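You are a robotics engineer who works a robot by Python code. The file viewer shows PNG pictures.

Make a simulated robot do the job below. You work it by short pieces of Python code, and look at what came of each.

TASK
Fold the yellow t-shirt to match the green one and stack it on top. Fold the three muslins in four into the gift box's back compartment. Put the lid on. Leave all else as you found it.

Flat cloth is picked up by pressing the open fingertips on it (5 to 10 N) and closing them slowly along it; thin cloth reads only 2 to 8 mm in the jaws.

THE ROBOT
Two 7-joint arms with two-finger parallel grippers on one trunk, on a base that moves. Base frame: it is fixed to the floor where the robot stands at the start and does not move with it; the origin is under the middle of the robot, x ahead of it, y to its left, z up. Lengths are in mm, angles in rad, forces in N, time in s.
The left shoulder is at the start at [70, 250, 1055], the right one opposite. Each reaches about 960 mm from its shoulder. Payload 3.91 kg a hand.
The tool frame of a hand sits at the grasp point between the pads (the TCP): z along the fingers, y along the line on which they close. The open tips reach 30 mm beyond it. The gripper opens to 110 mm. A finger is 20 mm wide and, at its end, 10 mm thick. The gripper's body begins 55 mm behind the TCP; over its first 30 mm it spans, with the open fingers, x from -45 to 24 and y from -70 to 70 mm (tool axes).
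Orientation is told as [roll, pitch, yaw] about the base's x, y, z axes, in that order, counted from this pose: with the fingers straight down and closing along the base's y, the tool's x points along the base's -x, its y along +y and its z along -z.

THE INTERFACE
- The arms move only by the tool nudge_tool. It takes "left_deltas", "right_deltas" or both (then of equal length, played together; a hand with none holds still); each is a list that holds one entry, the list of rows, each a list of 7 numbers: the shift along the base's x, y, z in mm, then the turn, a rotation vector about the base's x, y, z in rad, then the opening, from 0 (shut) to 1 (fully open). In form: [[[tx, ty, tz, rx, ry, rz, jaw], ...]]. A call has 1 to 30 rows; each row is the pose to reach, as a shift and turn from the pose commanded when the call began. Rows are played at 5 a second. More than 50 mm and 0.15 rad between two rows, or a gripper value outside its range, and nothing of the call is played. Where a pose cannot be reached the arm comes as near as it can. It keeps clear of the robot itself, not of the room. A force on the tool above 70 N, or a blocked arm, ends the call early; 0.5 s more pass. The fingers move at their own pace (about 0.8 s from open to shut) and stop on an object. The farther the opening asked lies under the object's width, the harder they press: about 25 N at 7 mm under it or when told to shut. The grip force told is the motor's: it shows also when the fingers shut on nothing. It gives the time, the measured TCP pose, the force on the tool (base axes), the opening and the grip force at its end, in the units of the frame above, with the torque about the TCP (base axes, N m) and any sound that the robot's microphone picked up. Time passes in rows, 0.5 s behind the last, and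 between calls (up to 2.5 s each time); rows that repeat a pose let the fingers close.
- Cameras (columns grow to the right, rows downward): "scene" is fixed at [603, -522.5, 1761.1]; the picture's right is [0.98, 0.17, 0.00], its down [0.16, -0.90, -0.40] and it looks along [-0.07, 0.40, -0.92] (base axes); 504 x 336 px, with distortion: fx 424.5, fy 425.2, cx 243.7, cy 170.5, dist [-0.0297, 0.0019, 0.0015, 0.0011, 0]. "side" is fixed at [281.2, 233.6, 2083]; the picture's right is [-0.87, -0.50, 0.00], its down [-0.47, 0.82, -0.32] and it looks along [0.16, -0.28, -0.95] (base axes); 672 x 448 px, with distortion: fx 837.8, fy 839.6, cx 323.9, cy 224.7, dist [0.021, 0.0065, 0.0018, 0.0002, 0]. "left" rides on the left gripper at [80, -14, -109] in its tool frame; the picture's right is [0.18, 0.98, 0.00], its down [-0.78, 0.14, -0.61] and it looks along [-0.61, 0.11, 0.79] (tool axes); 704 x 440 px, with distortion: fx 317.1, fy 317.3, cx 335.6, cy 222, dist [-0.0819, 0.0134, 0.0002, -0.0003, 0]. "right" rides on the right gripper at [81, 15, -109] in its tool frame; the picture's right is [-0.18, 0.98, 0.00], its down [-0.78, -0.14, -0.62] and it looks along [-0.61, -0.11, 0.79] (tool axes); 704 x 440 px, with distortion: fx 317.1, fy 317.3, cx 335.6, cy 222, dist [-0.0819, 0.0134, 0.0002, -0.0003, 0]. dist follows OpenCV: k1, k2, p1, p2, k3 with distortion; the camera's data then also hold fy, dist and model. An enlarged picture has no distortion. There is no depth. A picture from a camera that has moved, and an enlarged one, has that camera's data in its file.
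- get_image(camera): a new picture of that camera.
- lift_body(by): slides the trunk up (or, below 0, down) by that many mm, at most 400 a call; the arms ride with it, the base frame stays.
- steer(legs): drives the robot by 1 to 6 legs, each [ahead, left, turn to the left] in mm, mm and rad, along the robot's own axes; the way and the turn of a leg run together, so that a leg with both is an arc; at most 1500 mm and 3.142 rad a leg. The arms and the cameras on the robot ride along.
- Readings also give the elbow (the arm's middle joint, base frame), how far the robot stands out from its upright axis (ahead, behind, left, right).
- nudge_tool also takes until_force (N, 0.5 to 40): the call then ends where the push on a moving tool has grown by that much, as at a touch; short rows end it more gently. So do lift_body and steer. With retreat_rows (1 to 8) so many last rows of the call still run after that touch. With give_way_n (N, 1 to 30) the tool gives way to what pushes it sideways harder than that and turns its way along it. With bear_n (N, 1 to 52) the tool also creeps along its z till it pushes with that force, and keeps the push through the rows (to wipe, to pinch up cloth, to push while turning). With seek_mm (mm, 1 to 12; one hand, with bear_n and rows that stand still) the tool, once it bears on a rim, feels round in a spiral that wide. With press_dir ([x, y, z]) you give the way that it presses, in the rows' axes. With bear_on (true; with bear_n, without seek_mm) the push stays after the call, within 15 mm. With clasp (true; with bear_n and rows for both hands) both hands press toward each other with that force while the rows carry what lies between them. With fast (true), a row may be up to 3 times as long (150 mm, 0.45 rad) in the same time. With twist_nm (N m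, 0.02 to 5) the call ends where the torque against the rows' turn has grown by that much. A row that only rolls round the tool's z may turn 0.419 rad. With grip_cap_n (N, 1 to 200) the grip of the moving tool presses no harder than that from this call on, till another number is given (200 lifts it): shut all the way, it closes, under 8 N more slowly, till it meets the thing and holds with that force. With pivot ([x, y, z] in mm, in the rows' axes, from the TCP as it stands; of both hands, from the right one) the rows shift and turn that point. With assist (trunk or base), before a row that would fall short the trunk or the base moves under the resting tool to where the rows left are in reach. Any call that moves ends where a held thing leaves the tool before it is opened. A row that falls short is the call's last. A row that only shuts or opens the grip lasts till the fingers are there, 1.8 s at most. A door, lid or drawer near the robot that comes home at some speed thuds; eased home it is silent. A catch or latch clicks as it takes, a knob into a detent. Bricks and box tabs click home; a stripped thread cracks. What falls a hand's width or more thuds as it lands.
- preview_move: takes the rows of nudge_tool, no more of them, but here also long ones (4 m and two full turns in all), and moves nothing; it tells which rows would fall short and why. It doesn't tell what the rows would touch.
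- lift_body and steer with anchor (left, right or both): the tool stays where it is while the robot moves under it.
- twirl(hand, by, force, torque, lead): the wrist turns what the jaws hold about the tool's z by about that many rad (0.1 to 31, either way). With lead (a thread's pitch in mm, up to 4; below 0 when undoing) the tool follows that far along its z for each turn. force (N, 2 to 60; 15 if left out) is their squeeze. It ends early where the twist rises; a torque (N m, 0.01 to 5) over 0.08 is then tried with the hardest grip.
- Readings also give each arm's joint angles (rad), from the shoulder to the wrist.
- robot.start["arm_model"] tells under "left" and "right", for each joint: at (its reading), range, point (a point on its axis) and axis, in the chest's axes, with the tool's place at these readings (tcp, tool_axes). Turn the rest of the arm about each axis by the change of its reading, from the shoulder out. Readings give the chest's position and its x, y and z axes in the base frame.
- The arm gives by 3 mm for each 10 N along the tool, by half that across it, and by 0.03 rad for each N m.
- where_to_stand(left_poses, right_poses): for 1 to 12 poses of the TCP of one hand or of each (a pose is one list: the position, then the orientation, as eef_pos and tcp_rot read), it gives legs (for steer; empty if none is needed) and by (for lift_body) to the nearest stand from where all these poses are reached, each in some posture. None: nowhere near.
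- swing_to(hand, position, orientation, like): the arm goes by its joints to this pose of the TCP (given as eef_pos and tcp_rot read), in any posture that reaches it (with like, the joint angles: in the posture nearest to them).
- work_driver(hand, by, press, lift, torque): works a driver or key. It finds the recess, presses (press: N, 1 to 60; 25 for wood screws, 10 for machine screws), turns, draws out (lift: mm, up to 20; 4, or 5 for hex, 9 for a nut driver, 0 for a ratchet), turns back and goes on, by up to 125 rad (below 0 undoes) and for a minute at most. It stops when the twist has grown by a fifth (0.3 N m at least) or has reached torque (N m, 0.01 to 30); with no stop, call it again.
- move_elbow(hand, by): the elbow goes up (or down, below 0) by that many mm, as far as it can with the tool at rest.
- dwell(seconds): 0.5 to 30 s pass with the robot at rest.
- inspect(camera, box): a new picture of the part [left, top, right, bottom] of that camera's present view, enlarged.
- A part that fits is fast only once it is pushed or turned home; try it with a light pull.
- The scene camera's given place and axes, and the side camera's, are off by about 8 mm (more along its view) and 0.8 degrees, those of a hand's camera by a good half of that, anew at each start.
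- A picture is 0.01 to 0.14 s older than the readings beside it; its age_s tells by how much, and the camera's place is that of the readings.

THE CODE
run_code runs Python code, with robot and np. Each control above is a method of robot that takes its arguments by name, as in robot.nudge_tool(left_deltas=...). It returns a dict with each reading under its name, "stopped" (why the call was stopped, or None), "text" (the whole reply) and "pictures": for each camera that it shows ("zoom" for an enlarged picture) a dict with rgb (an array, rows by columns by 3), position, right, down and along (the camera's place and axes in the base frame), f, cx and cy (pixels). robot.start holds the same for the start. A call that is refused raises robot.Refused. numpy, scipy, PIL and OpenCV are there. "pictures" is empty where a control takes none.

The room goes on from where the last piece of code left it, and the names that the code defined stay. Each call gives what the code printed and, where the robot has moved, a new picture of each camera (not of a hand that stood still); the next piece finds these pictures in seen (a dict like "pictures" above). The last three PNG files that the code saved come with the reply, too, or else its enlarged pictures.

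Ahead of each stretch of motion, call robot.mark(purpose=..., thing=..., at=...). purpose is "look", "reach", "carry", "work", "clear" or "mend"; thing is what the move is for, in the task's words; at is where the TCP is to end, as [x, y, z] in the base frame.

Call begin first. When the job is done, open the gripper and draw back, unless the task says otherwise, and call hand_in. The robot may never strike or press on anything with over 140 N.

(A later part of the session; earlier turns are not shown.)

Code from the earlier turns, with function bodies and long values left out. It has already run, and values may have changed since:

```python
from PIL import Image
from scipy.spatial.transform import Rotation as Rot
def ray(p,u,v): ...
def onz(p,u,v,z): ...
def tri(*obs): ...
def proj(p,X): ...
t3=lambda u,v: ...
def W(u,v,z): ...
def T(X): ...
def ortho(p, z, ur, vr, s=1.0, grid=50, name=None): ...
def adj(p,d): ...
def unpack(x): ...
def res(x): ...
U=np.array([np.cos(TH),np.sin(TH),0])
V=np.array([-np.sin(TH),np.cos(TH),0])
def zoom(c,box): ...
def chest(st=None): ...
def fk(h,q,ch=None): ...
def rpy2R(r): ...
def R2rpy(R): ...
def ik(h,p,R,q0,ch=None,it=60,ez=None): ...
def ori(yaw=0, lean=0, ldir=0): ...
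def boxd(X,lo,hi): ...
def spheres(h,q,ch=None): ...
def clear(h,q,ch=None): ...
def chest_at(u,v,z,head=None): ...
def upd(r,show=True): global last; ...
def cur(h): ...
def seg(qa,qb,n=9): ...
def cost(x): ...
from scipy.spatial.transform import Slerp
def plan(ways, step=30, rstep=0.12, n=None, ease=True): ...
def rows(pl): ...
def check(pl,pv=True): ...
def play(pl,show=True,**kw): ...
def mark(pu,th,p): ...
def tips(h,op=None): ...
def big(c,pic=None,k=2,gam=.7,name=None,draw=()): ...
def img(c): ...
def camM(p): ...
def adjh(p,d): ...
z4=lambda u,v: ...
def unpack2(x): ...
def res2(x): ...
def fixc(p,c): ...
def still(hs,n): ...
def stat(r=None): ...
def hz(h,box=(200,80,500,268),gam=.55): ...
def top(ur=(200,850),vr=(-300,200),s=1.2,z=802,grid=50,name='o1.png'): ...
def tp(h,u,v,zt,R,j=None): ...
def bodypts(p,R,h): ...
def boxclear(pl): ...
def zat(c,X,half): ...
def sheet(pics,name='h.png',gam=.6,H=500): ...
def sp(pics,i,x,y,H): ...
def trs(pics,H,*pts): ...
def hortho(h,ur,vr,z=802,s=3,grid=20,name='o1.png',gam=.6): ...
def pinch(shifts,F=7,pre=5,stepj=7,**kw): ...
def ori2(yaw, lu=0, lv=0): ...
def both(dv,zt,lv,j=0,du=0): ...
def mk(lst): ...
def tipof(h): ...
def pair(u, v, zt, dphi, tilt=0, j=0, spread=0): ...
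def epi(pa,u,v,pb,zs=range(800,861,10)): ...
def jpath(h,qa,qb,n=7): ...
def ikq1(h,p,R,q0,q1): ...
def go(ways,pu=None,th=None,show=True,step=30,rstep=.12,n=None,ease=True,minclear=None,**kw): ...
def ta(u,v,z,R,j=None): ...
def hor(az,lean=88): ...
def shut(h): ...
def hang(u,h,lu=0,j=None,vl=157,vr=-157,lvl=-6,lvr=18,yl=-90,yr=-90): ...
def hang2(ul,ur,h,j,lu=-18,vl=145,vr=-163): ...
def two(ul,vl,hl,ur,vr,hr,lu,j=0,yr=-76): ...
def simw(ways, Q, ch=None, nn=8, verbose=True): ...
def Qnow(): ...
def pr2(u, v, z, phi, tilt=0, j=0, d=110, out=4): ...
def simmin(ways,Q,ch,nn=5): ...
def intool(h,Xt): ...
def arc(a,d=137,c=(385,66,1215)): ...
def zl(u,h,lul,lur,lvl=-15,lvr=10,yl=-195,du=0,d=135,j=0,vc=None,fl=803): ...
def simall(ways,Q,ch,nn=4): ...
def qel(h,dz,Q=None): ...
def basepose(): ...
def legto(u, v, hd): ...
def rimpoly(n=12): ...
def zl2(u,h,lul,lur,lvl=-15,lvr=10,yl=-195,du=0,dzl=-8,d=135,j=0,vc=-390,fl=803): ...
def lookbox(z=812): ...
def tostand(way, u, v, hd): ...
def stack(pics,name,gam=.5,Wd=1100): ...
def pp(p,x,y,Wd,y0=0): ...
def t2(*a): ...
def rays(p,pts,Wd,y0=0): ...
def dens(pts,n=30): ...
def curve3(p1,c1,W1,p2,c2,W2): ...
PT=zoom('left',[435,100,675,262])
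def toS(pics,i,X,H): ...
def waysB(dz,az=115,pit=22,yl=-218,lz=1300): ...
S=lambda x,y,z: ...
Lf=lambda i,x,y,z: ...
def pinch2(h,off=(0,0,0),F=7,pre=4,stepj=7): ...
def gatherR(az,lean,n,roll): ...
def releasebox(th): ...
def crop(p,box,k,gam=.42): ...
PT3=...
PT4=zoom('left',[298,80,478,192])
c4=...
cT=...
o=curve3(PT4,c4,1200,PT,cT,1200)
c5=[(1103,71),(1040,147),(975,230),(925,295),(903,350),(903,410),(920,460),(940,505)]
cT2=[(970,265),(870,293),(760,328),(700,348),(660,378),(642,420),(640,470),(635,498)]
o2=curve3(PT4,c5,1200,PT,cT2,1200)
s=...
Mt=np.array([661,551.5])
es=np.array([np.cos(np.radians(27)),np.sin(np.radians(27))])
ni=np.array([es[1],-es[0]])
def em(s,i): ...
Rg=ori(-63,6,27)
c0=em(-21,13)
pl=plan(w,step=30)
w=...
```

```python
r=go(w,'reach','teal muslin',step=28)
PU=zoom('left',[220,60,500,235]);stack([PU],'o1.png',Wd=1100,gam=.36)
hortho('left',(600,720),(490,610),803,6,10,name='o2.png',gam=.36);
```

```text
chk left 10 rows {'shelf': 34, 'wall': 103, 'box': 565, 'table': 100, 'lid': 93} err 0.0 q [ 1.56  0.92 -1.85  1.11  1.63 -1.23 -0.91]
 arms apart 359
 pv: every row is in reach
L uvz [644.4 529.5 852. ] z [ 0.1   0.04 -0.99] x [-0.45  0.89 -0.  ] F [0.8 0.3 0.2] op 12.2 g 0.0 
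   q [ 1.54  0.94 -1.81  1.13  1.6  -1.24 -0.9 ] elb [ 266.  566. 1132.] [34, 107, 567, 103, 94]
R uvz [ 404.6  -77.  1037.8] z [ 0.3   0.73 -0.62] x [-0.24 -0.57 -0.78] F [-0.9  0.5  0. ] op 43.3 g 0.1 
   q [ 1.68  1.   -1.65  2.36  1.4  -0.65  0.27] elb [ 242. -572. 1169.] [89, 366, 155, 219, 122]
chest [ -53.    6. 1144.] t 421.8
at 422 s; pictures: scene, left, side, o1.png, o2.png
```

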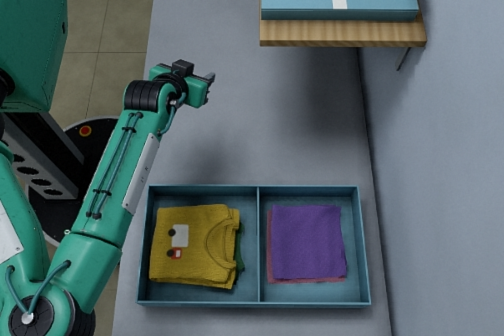

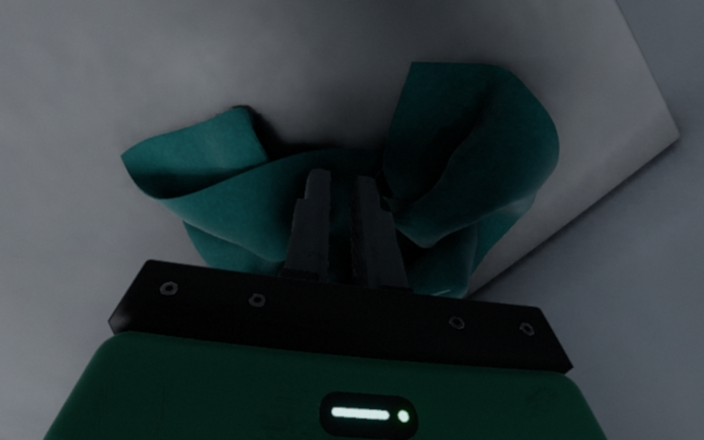

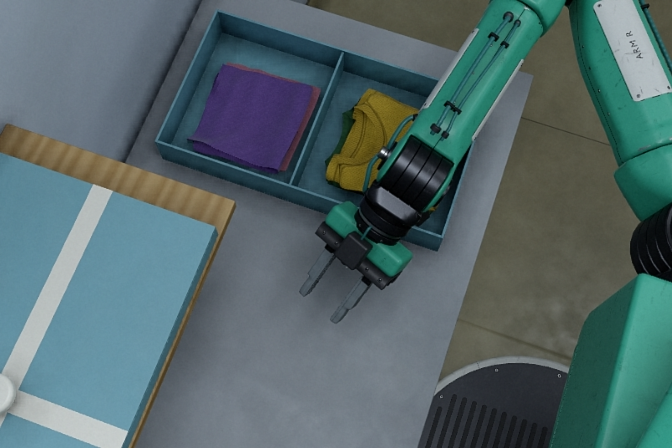

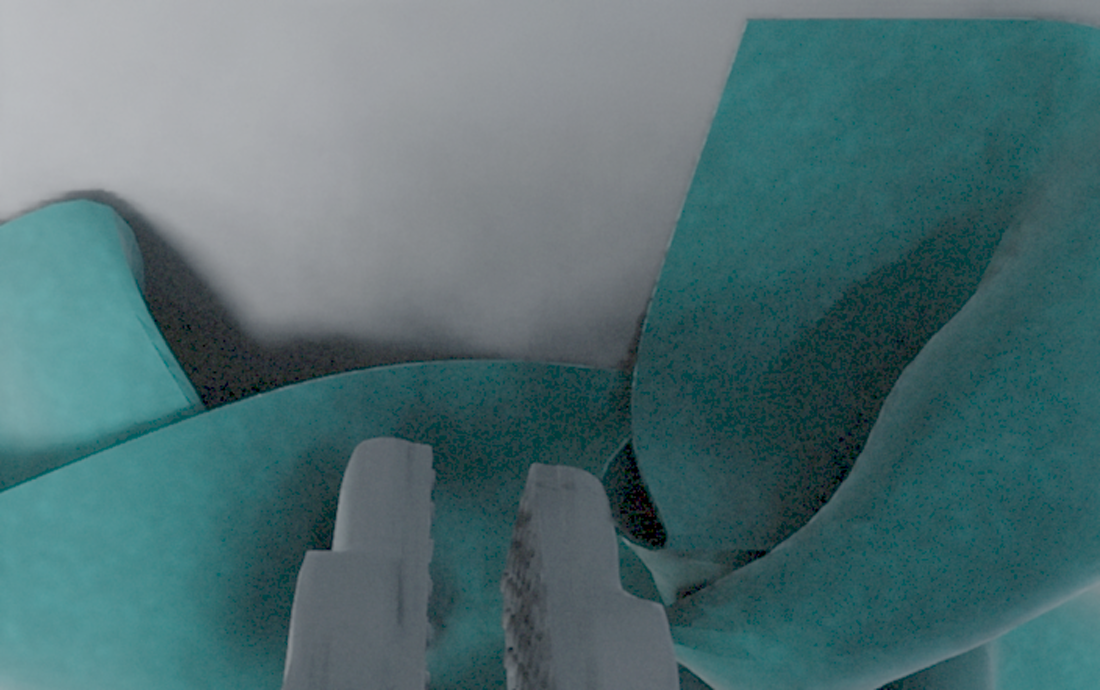

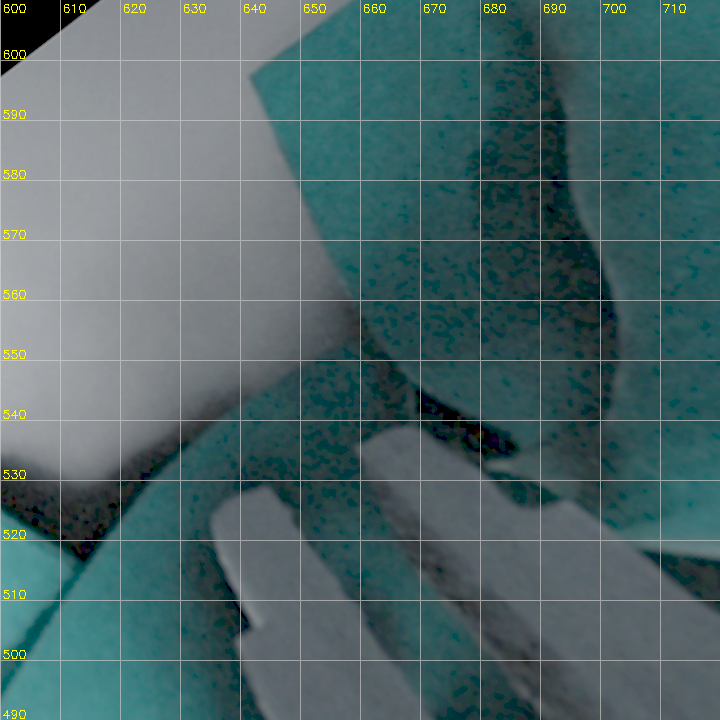

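```python
mark('work','teal muslin',tp('left',*em(1,13),3,Rg)[0])
r=play(plan({'left':[tp('left',*c0,7,Rg,13)]},step=10),show=False)
p,R=cur('left');ey=R[:,1]*np.sign(R[:,1]@(es[0]*U+es[1]*V))
js=[13,13,13,20,27,34,41,48,56,56]
r=play({'left':[(p+ey*(j-13)/2,R,j) for j in js]},bear_n=5)
PU=zoom('left',[200,40,520,240]);stack([PU],'o1.png',Wd=1100,gam=.36)
hortho('left',(600,740),(490,630),803,5,10,name='o2.png',gam=.36);print(T(tipof('left')))
```

```text
L uvz [664.6 538.7 833.8] z [ 0.09  0.04 -1.  ] x [-0.45  0.89 -0.  ] F [-0.8 -0.1  4.3] op 56.2 g 0.7 
   q [ 1.49  0.87 -1.78  0.98  1.62 -1.23 -0.98] elb [ 285.  548. 1118.] [47, 86, 566, 86, 105]
R uvz [ 404.5  -77.5 1037.8] z [ 0.3   0.73 -0.62] x [-0.24 -0.57 -0.79] F [-0.9  0.3 -0.2] op 43.3 g 0.0 
   q [ 1.68  1.   -1.65  2.35  1.41 -0.65  0.27] elb [ 242. -572. 1168.] [89, 366, 154, 218, 123]
chest [ -53.    6. 1144.] t 424.7
[667.29 539.93 803.95]
at 425 s; pictures: scene, left, side, o1.png, o2.png
```

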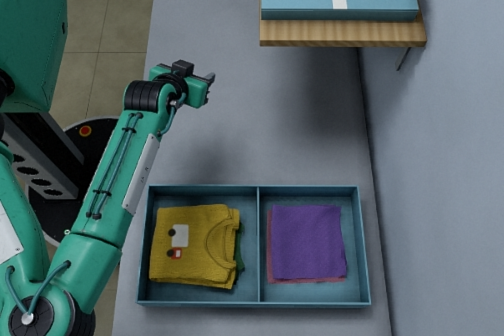

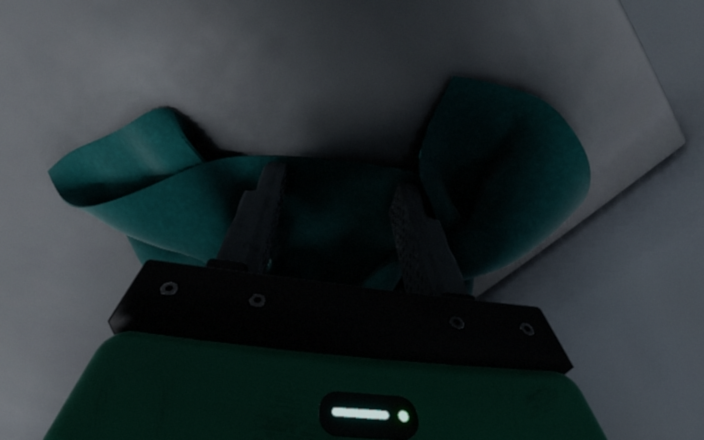

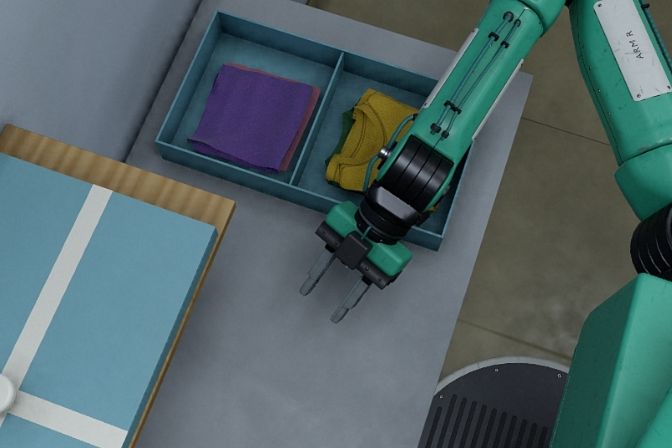

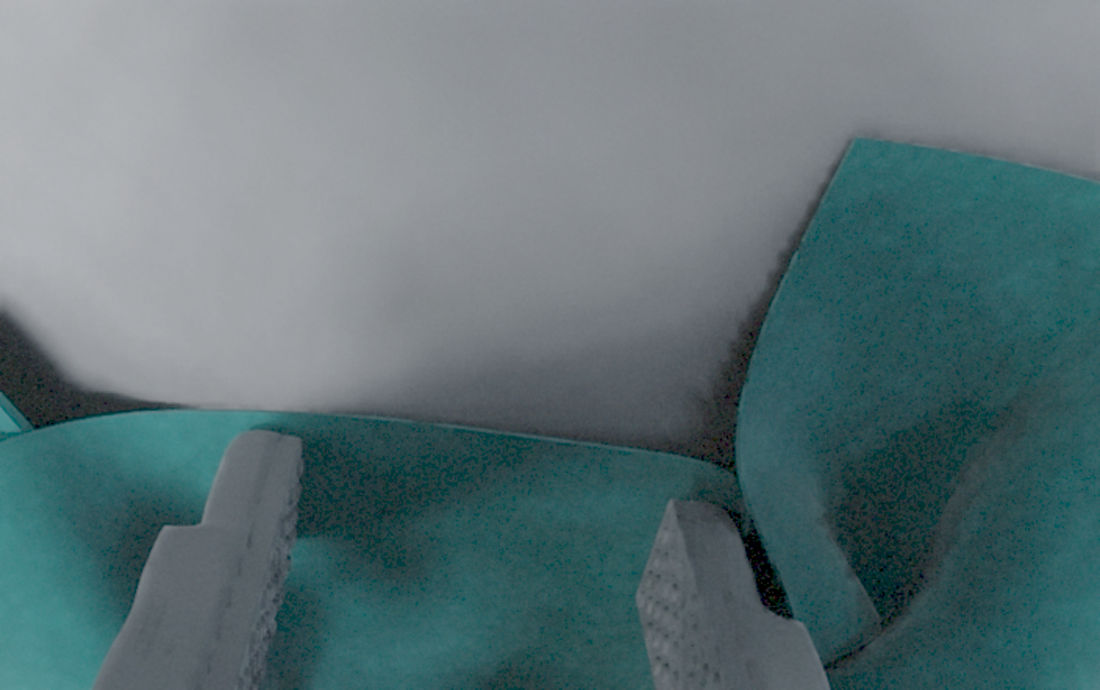

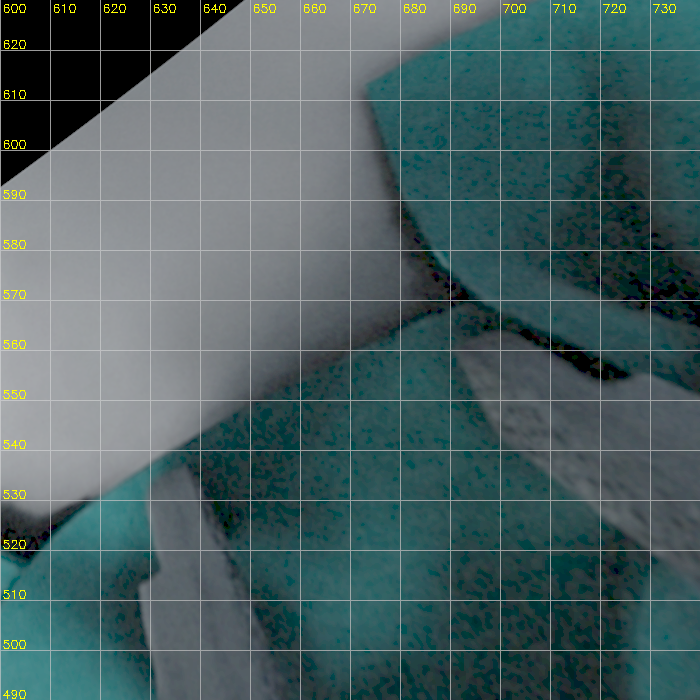

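```python
PV=zoom('left',[30,90,300,259]);stack([PV],'o1.png',Wd=1100,gam=.36)
print(T(onz(img('left'),48,172,801.5)))
```

```text
[544.56 470.11 801.5 ]
at 425 s; pictures: o1.png
```

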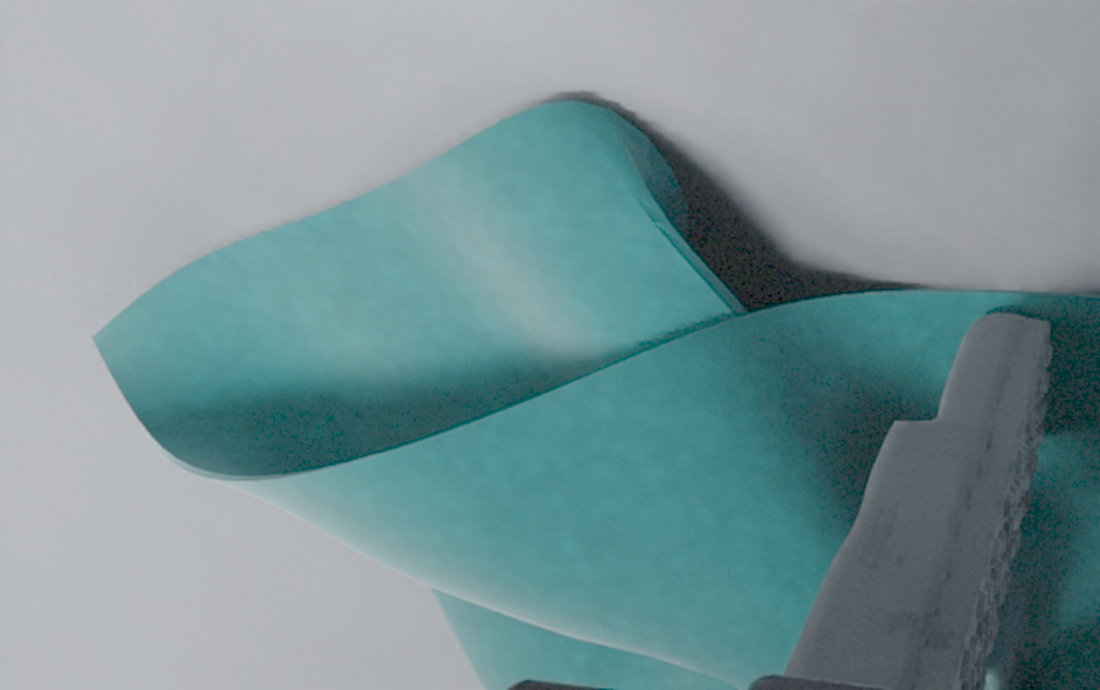

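```python
p,R=cur('left');tip=tipof('left');f1=tip-ey*33
Rl=ori(-63,0,0);eyl=Rl[:,1]*np.sign(Rl[:,1]@ey);tipl=f1+eyl*33;pl_=tipl-30*Rl[:,2]
Rm=ori(-63,2.8,27);pm=(p+pl_)/2
js=[49,42,35,28,21,14,0,0,0]
mark('work','teal muslin',pl_)
r=play({'left':[(pm,Rm,56),(pl_,Rl,56),(pl_,Rl,56),(pl_,Rl,56),(pl_,Rl,56)]+[(pl_,Rl,j) for j in js]},bear_n=7)
PU=zoom('left',[200,40,520,240]);stack([PU],'o1.png',Wd=1100,gam=.36);print(T(tipof('left')))
```

```text
L uvz [668.2 539.4 830. ] z [ 0.01  0.01 -1.  ] x [-0.46  0.89  0.  ] F [ 1.3 -0.3  6.3] op 2.3 g 25.3 
   q [ 1.46  0.81 -1.75  0.84  1.69 -1.32 -1.07] elb [ 303.  529. 1110.] [45, 76, 566, 87, 102]
R uvz [ 404.5  -77.8 1037.9] z [ 0.3   0.73 -0.62] x [-0.24 -0.57 -0.79] F [-1.2  0.1 -0.1] op 43.3 g 0.1 
   q [ 1.68  1.   -1.65  2.35  1.41 -0.65  0.27] elb [ 242. -572. 1168.] [89, 366, 154, 219, 122]
chest [ -54.    6. 1145.] t 428.9
[668.37 539.6  800.  ]
at 429 s; pictures: scene, left, side, o1.png
```

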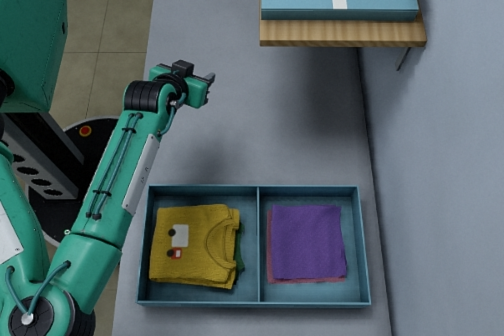

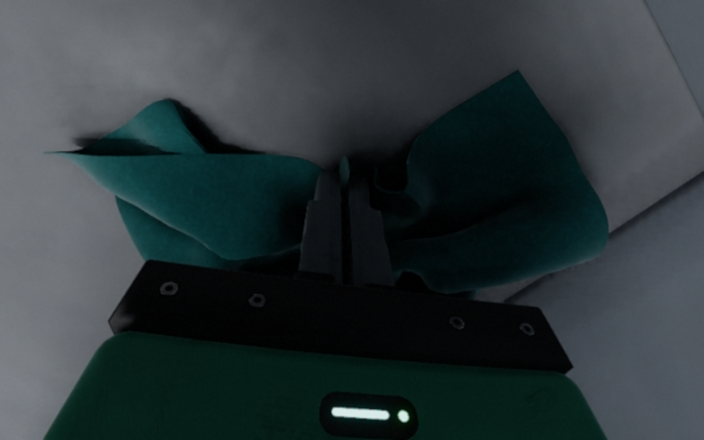

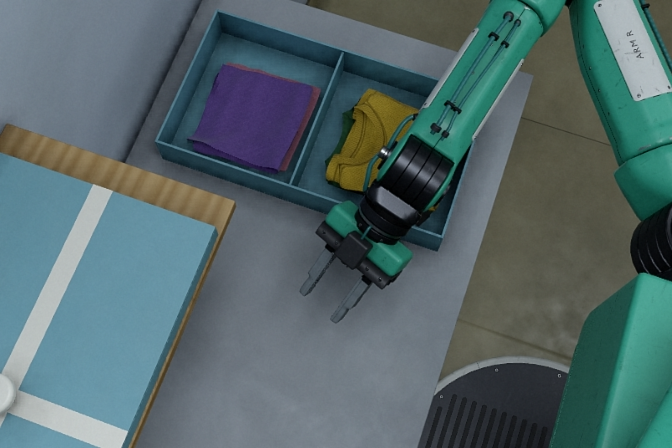

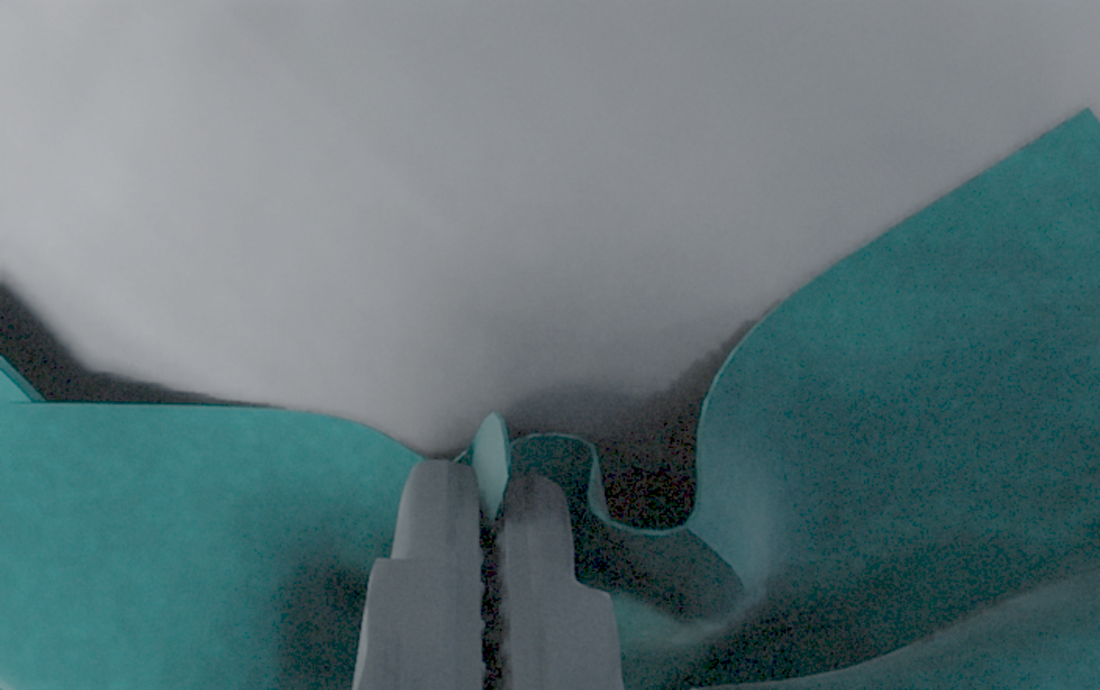

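```python
pL,RL=cur('left')
w={'left':[tp('left',655,533,20,ori(-64,3,25),0),tp('left',540,480,36,ori(-76,8,20),0),tp('left',440,385,100,ori2(-105,6,-2),0),ta(395,240,1040,ori2(-160,4,-6),0),ta(382,115,1160,ori2(-205,2,-11),0),ta(385,50,1212,ori(-230,15,-90),0)],
   'right':[(*cur('right'),44),ta(412,-60,1022,ori(69,53,69),44),ta(408,-80,1035,ori(73,56,73),44),ta(402,-110,1060,ori(80,62,80),44),ta(397,-128,1080,ori(85,66,85),44),ta(395,-132,1085,ori(86,67,86),44)]}
pl=plan(w,step=36,rstep=.125);t=check(pl,pv=False)
n=len(pl['left']);print(n)
for part in(slice(0,n//2),):
    print(robot.preview_move(**rows({h:x[part] for h,x in pl.items()}))['text'])
print(check(pl))
```

```text
chk left 30 rows {'shelf': 34, 'wall': 83, 'box': 499, 'table': 96, 'lid': 43} err 0.0 q [ 1.98  0.55 -1.28  1.88  2.11 -1.66 -2.54]
 chk right 30 rows {'shelf': 87, 'wall': 358, 'box': 149, 'table': 216, 'lid': 121} err 0.0 q [ 1.48  1.27 -1.39  2.22  2.42 -0.73 -0.9 ]
 arms apart 266
30
every row is in reach
 chk left 30 rows {'shelf': 34, 'wall': 83, 'box': 499, 'table': 96, 'lid': 43} err 0.0 q [ 1.98  0.55 -1.28  1.88  2.11 -1.66 -2.54]
 chk right 30 rows {'shelf': 87, 'wall': 358, 'box': 149, 'table': 216, 'lid': 121} err 0.0 q [ 1.48  1.27 -1.39  2.22  2.42 -0.73 -0.9 ]
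 arms apart 266
 pv: every row is in reach
every row is in reach
at 429 s; pictures: scene, side
```

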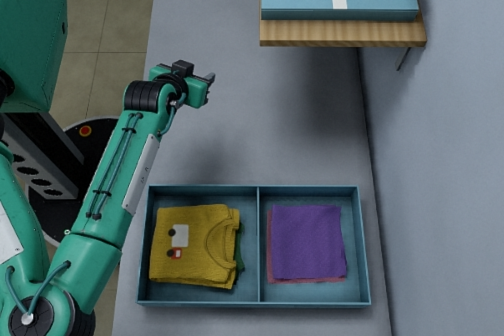

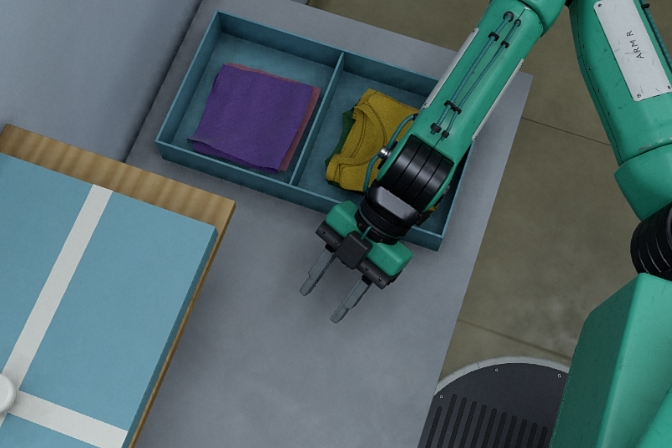

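```python
mark('carry','teal muslin',w['left'][-1][0]);play(pl)
pics=[zoom('scene',[135,0,255,80]),zoom('right',[230,40,470,190]),zoom('left',[220,20,470,176])];sheet(pics,H=400,gam=.42,name='o1.png')
```

```text
L uvz [ 384.5   59.2 1236.7] z [ 0.   -0.26 -0.97] x [ 0.64 -0.74  0.2 ] F [ 0.9 -0.1 -0.1] op 2.3 g 25.1 
   q [ 1.97  0.56 -1.27  1.9   2.11 -1.66 -2.52] elb [ 332.  451. 1286.] [141, 350, 516, 327, 119]
R uvz [ 392.9 -159.1 1096.2] z [ 0.07  0.92 -0.39] x [-0.03 -0.39 -0.92] F [-1.4  0.5 -0.2] op 43.3 g 0.0 
   q [ 1.49  1.27 -1.39  2.23  2.41 -0.73 -0.88] elb [ 148. -621. 1136.] [124, 363, 169, 240, 166]
chest [ -54.    5. 1143.] t 435.9
at 436 s; pictures: scene, right, left, side, o1.png
```

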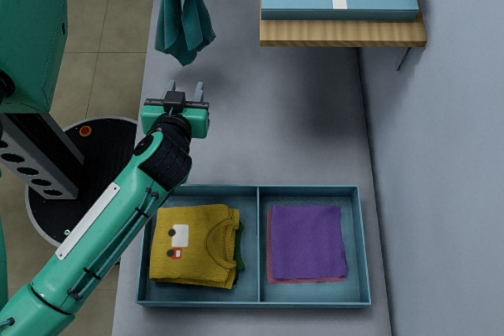

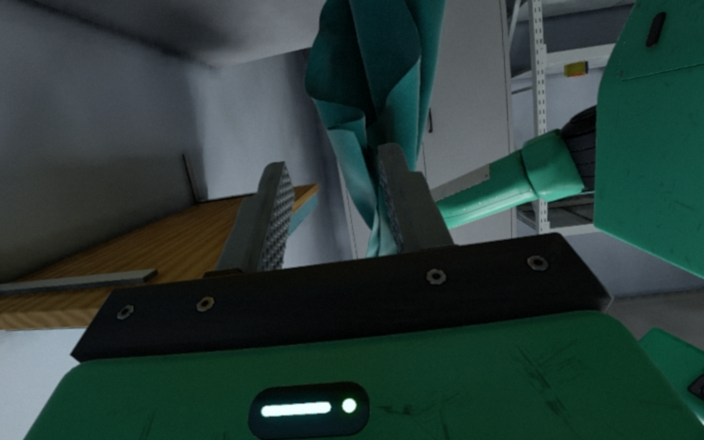

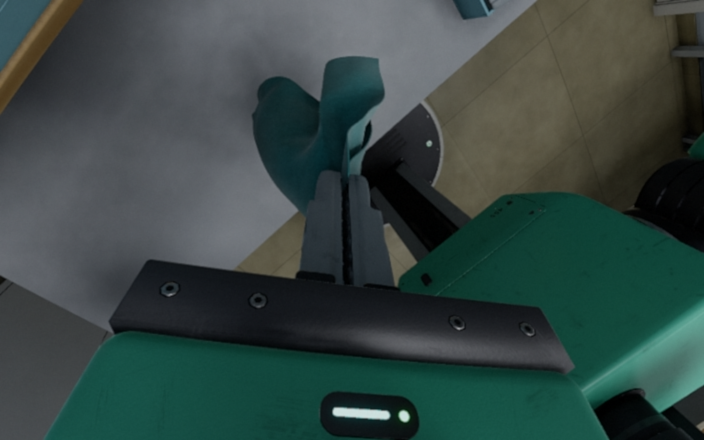

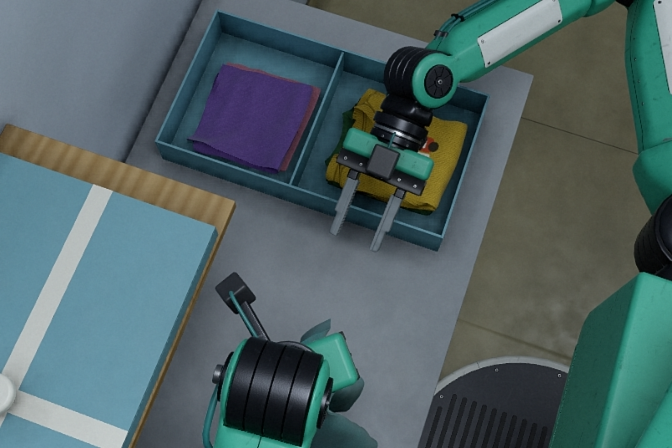

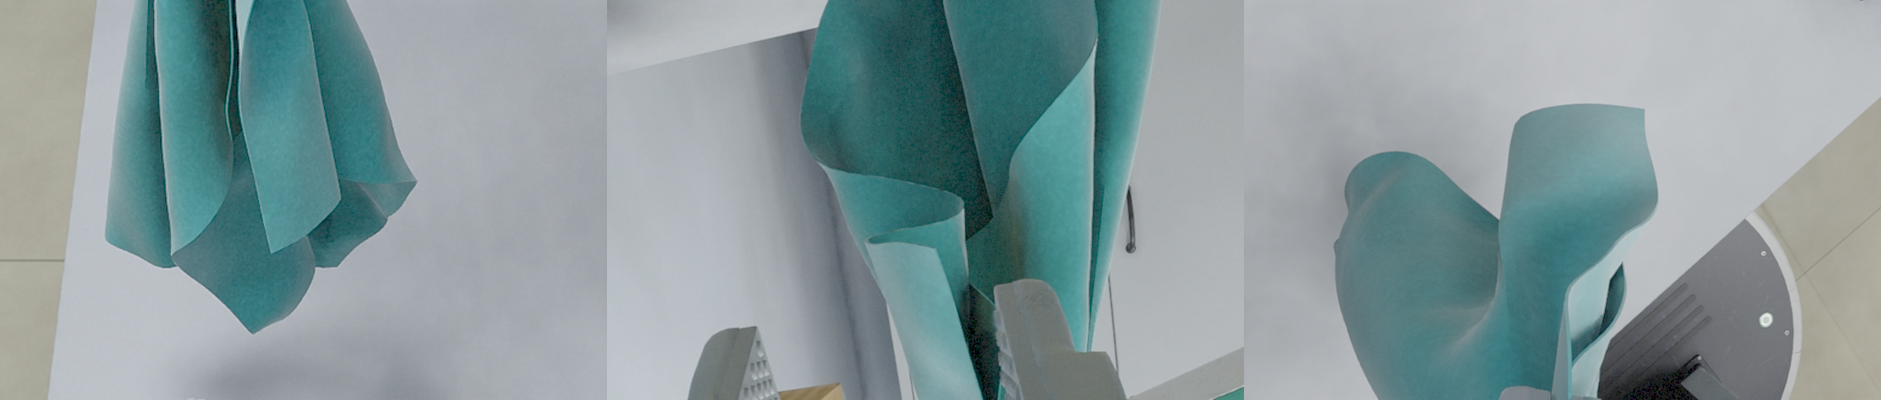

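```python
pics=[zoom('scene',[155,0,225,47]),zoom('right',[305,95,425,170]),zoom('left',[305,45,405,185])];sheet(pics,H=400,gam=.42,name='o1.png')
p2=[zoom('right',[315,160,435,235]),zoom('left',[320,105,400,155]),zat('side',W(375,0,1080),40)];sheet(p2,H=400,gam=.38,name='o2.png')
```

```text
at 438 s; pictures: o1.png, o2.png
```

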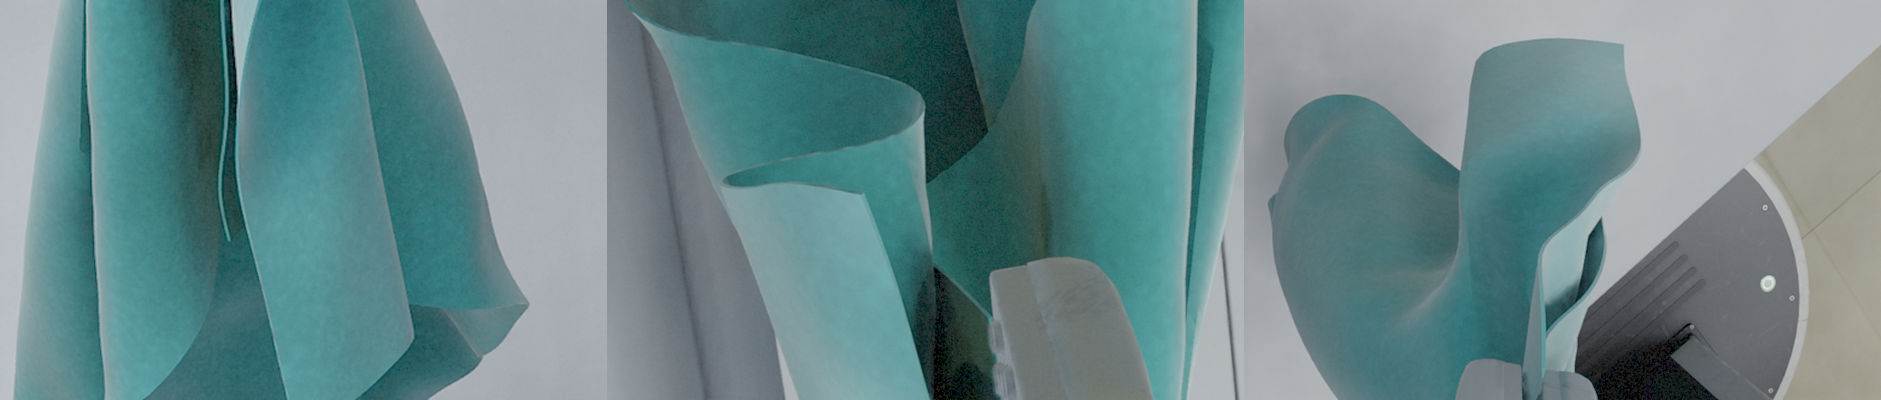

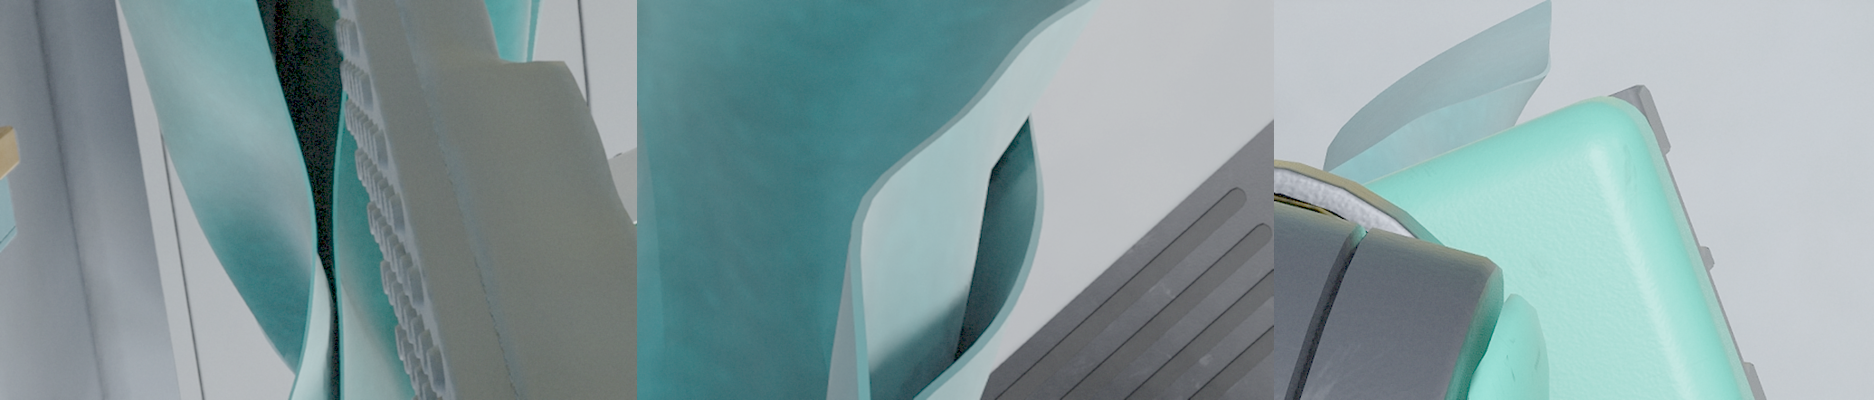

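```python
X1=trs(pics,400,(863,192),(1623,44));print('c1',X1)
tl=tipof('left');print(T(tl),np.linalg.norm(W(*X1[0])-tl))
o,d=ray(*sp(pics,0,229,240,400))
for z in range(1050,1110,10):
    X=o+d*(z-o[2])/d[2];print(T(X).round(),round(np.linalg.norm(X-tl)),toS(pics,1,X,400))
print('c1 bend',trs(pics,400,(413,338),(722,183)),trs(pics,400,(722,183),(1476,62)))
Sc=img('scene');Rr=img('right')
print('leg2 bend',t2((Sc,169.3,50.5),(Rr,415,55)))
Image.fromarray(hz('right',(290,0,470,190),gam=.4)).save('o1.png')
sheet([zoom('scene',[148,5,228,70])],H=600,gam=.4,name='o2.png')
```

```text
c1 (array([ 389. ,  -36.1, 1066.1]), [1.4, 1.4])
[ 384.54   51.36 1207.73] 166.5196700954104
[ 369.   36. 1050.] 159 [997.  85.]
[ 371.   27. 1060.] 150 [993. 142.]
[ 373.   18. 1070.] 142 [988. 202.]
[ 375.    9. 1080.] 135 [984. 264.]
[ 377.   -0. 1090.] 129 [980. 328.]
[ 379.   -9. 1100.] 124 [975. 395.]
c1 bend (array([ 417.4,   -3.1, 1059.4]), [1.7, 1.7]) (array([ 414.8,    1. , 1059.9]), [1.6, 1.6])
leg2 bend (array([ 336.9,    6.7, 1012.6]), [3.0, 3.0])
at 438 s; pictures: o1.png, o2.png
```

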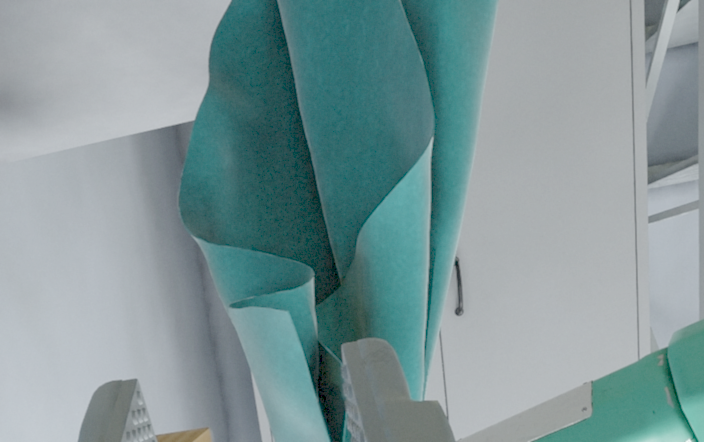

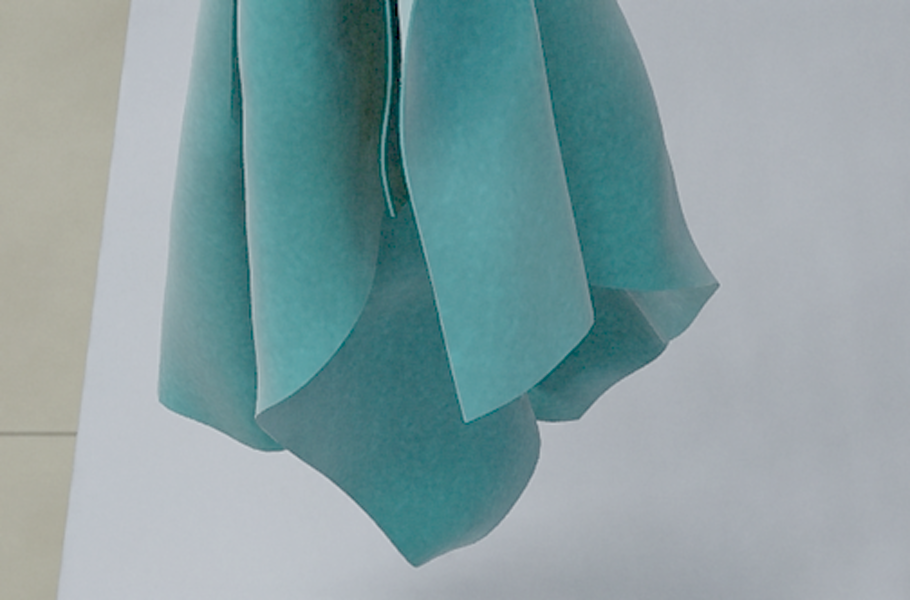

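```python
def off(pts,x0): return [(x-x0,y) for x,y in pts]
Wp=int(p2[0]['rgb'].shape[1]*400/p2[0]['rgb'].shape[0]);print(Wp)
L1=off([(1095,0),(1020,55),(940,135),(868,197),(859,250),(863,320),(868,400)],Wp);L2=off([(1030,118),(1040,180),(1020,270),(985,330),(950,368),(915,400)],Wp)
R1=[(255,0),(270,50),(285,100),(308,170),(316,250),(310,330),(295,400)];R2=[(345,95),(338,180),(334,280),(337,340),(340,400)]
for nm,a,b in(('leg1',R1,L1),('leg2',R2,L2)):
    for X,e in curve3(p2[0],a,Wp,p2[1],b,Wp): print(nm,X.round(1),round(e,1),round(np.linalg.norm(X-T(tl))))
```

```text
637
leg1 [ 388.4    0.5 1091.1] 21.3 127
leg1 [ 388.2   19.8 1101.6] 17.4 111
leg1 [ 386.8   20.7 1111. ] 13.2 102
leg1 [ 384.5   21.8 1124.5] 6.8 88
leg1 [ 385.1   22.5 1139.7] 2.7 74
leg1 [ 388.3   23.4 1155.1] 1.0 60
leg1 [ 393.1   24.2 1168.8] 1.3 48
leg2 [ 375.9    6.1 1109.7] 8.7 108
leg2 [ 379.     7.8 1124.5] 6.8 94
leg2 [ 382.1    9.8 1142.7] 3.8 77
leg2 [ 383.    10.9 1154.2] 0.9 67
leg2 [ 384.1   13.1 1166.3] 0.0 56
at 438 s; pictures: none, as the robot has not moved
```

```python
import inspect as _i
stat()
pr=img('right');pl_=img('left');ps=zat('scene',W(390,20,1100),70);pd=zat('side',W(390,20,1100),120)
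sheet([pr,pl_],H=560,name='o1.png');sheet([ps,pd],H=560,name='o2.png')
```

```text
L uvz [ 384.5   59.2 1236.7] z [ 0.   -0.26 -0.97] x [ 0.64 -0.74  0.2 ] F [ 0.9 -0.1 -0.1] op 2.3 g 25.1 
   q [ 1.97  0.56 -1.27  1.9   2.11 -1.66 -2.52] elb [ 332.  451. 1286.] [141, 350, 516, 327, 119]
R uvz [ 392.9 -159.1 1096.2] z [ 0.07  0.92 -0.39] x [-0.03 -0.39 -0.92] F [-1.4  0.5 -0.2] op 43.3 g 0.0 
   q [ 1.49  1.27 -1.39  2.23  2.41 -0.73 -0.88] elb [ 148. -621. 1136.] [124, 363, 169, 240, 166]
chest [ -54.    5. 1143.] t 435.9
at 438 s; pictures: o1.png, o2.png
```

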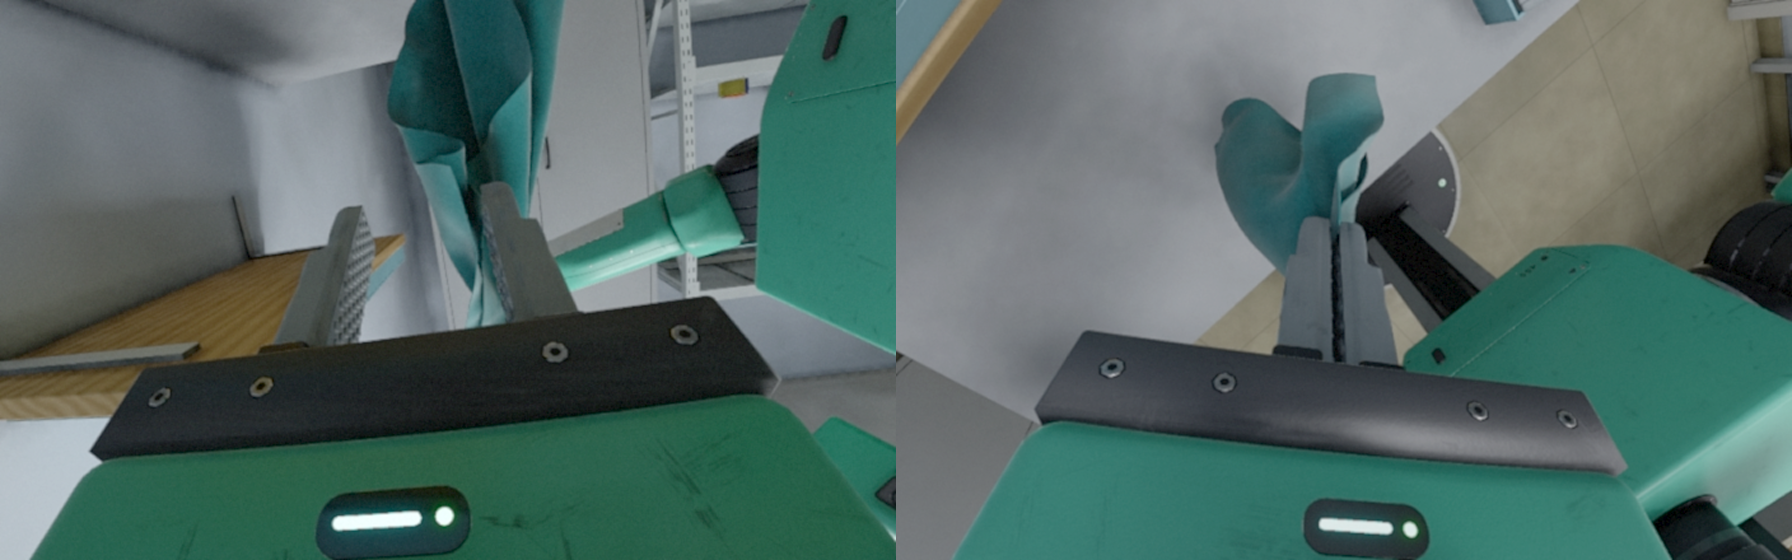

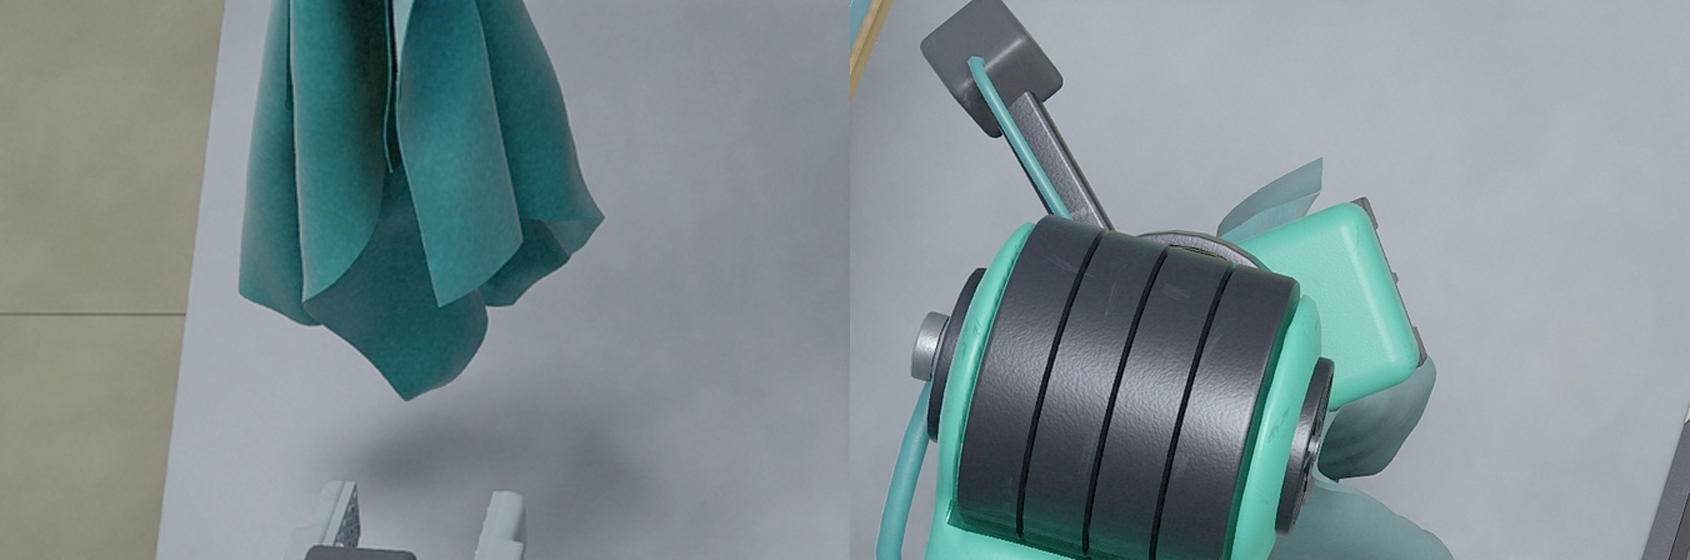

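```python
ps=zat('scene',W(388,25,1140),48)
pr=zoom('right',[250,20,490,270])
pl_=zoom('left',[230,40,410,200])
print(ps['rgb'].shape,pr['rgb'].shape,pl_['rgb'].shape)
sheet([ps],H=900,name='o1.png',gam=.55);sheet([pr],H=1000,name='o2.png',gam=.5);sheet([pl_],H=800,name='o3.png',gam=.55)
for z in (1200,1180,1160,1140,1120,1100,1080,1060):
    print(z,[toS([ps],0,W(385,v,z),900).tolist() for v in (0,30)],[toS([pr],0,W(385,v,z),1000).tolist() for v in (0,30)])
print(T(pr['position']),T(ps['position']),T(pl_['position']))
```

```text
(332, 504, 3) (442, 704, 3) (442, 704, 3)
1200 [[600.0, -205.0], [616.0, -374.0]] [[837.0, 1007.0], [836.0, 961.0]]
1180 [[623.0, -84.0], [637.0, -250.0]] [[827.0, 933.0], [827.0, 893.0]]
1160 [[644.0, 32.0], [658.0, -133.0]] [[816.0, 856.0], [817.0, 822.0]]
1140 [[665.0, 142.0], [678.0, -20.0]] [[805.0, 777.0], [807.0, 749.0]]
1120 [[684.0, 248.0], [697.0, 87.0]] [[794.0, 695.0], [797.0, 674.0]]
1100 [[703.0, 349.0], [716.0, 190.0]] [[782.0, 610.0], [786.0, 597.0]]
1080 [[721.0, 446.0], [733.0, 289.0]] [[770.0, 522.0], [775.0, 517.0]]
1060 [[739.0, 538.0], [750.0, 384.0]] [[757.0, 431.0], [764.0, 434.0]]
[ 371.22 -282.11 1070.74] [ 511.09 -609.35 1760.98] [ 452.14   34.52 1355.82]
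at 438 s; pictures: o1.png, o2.png, o3.png
```

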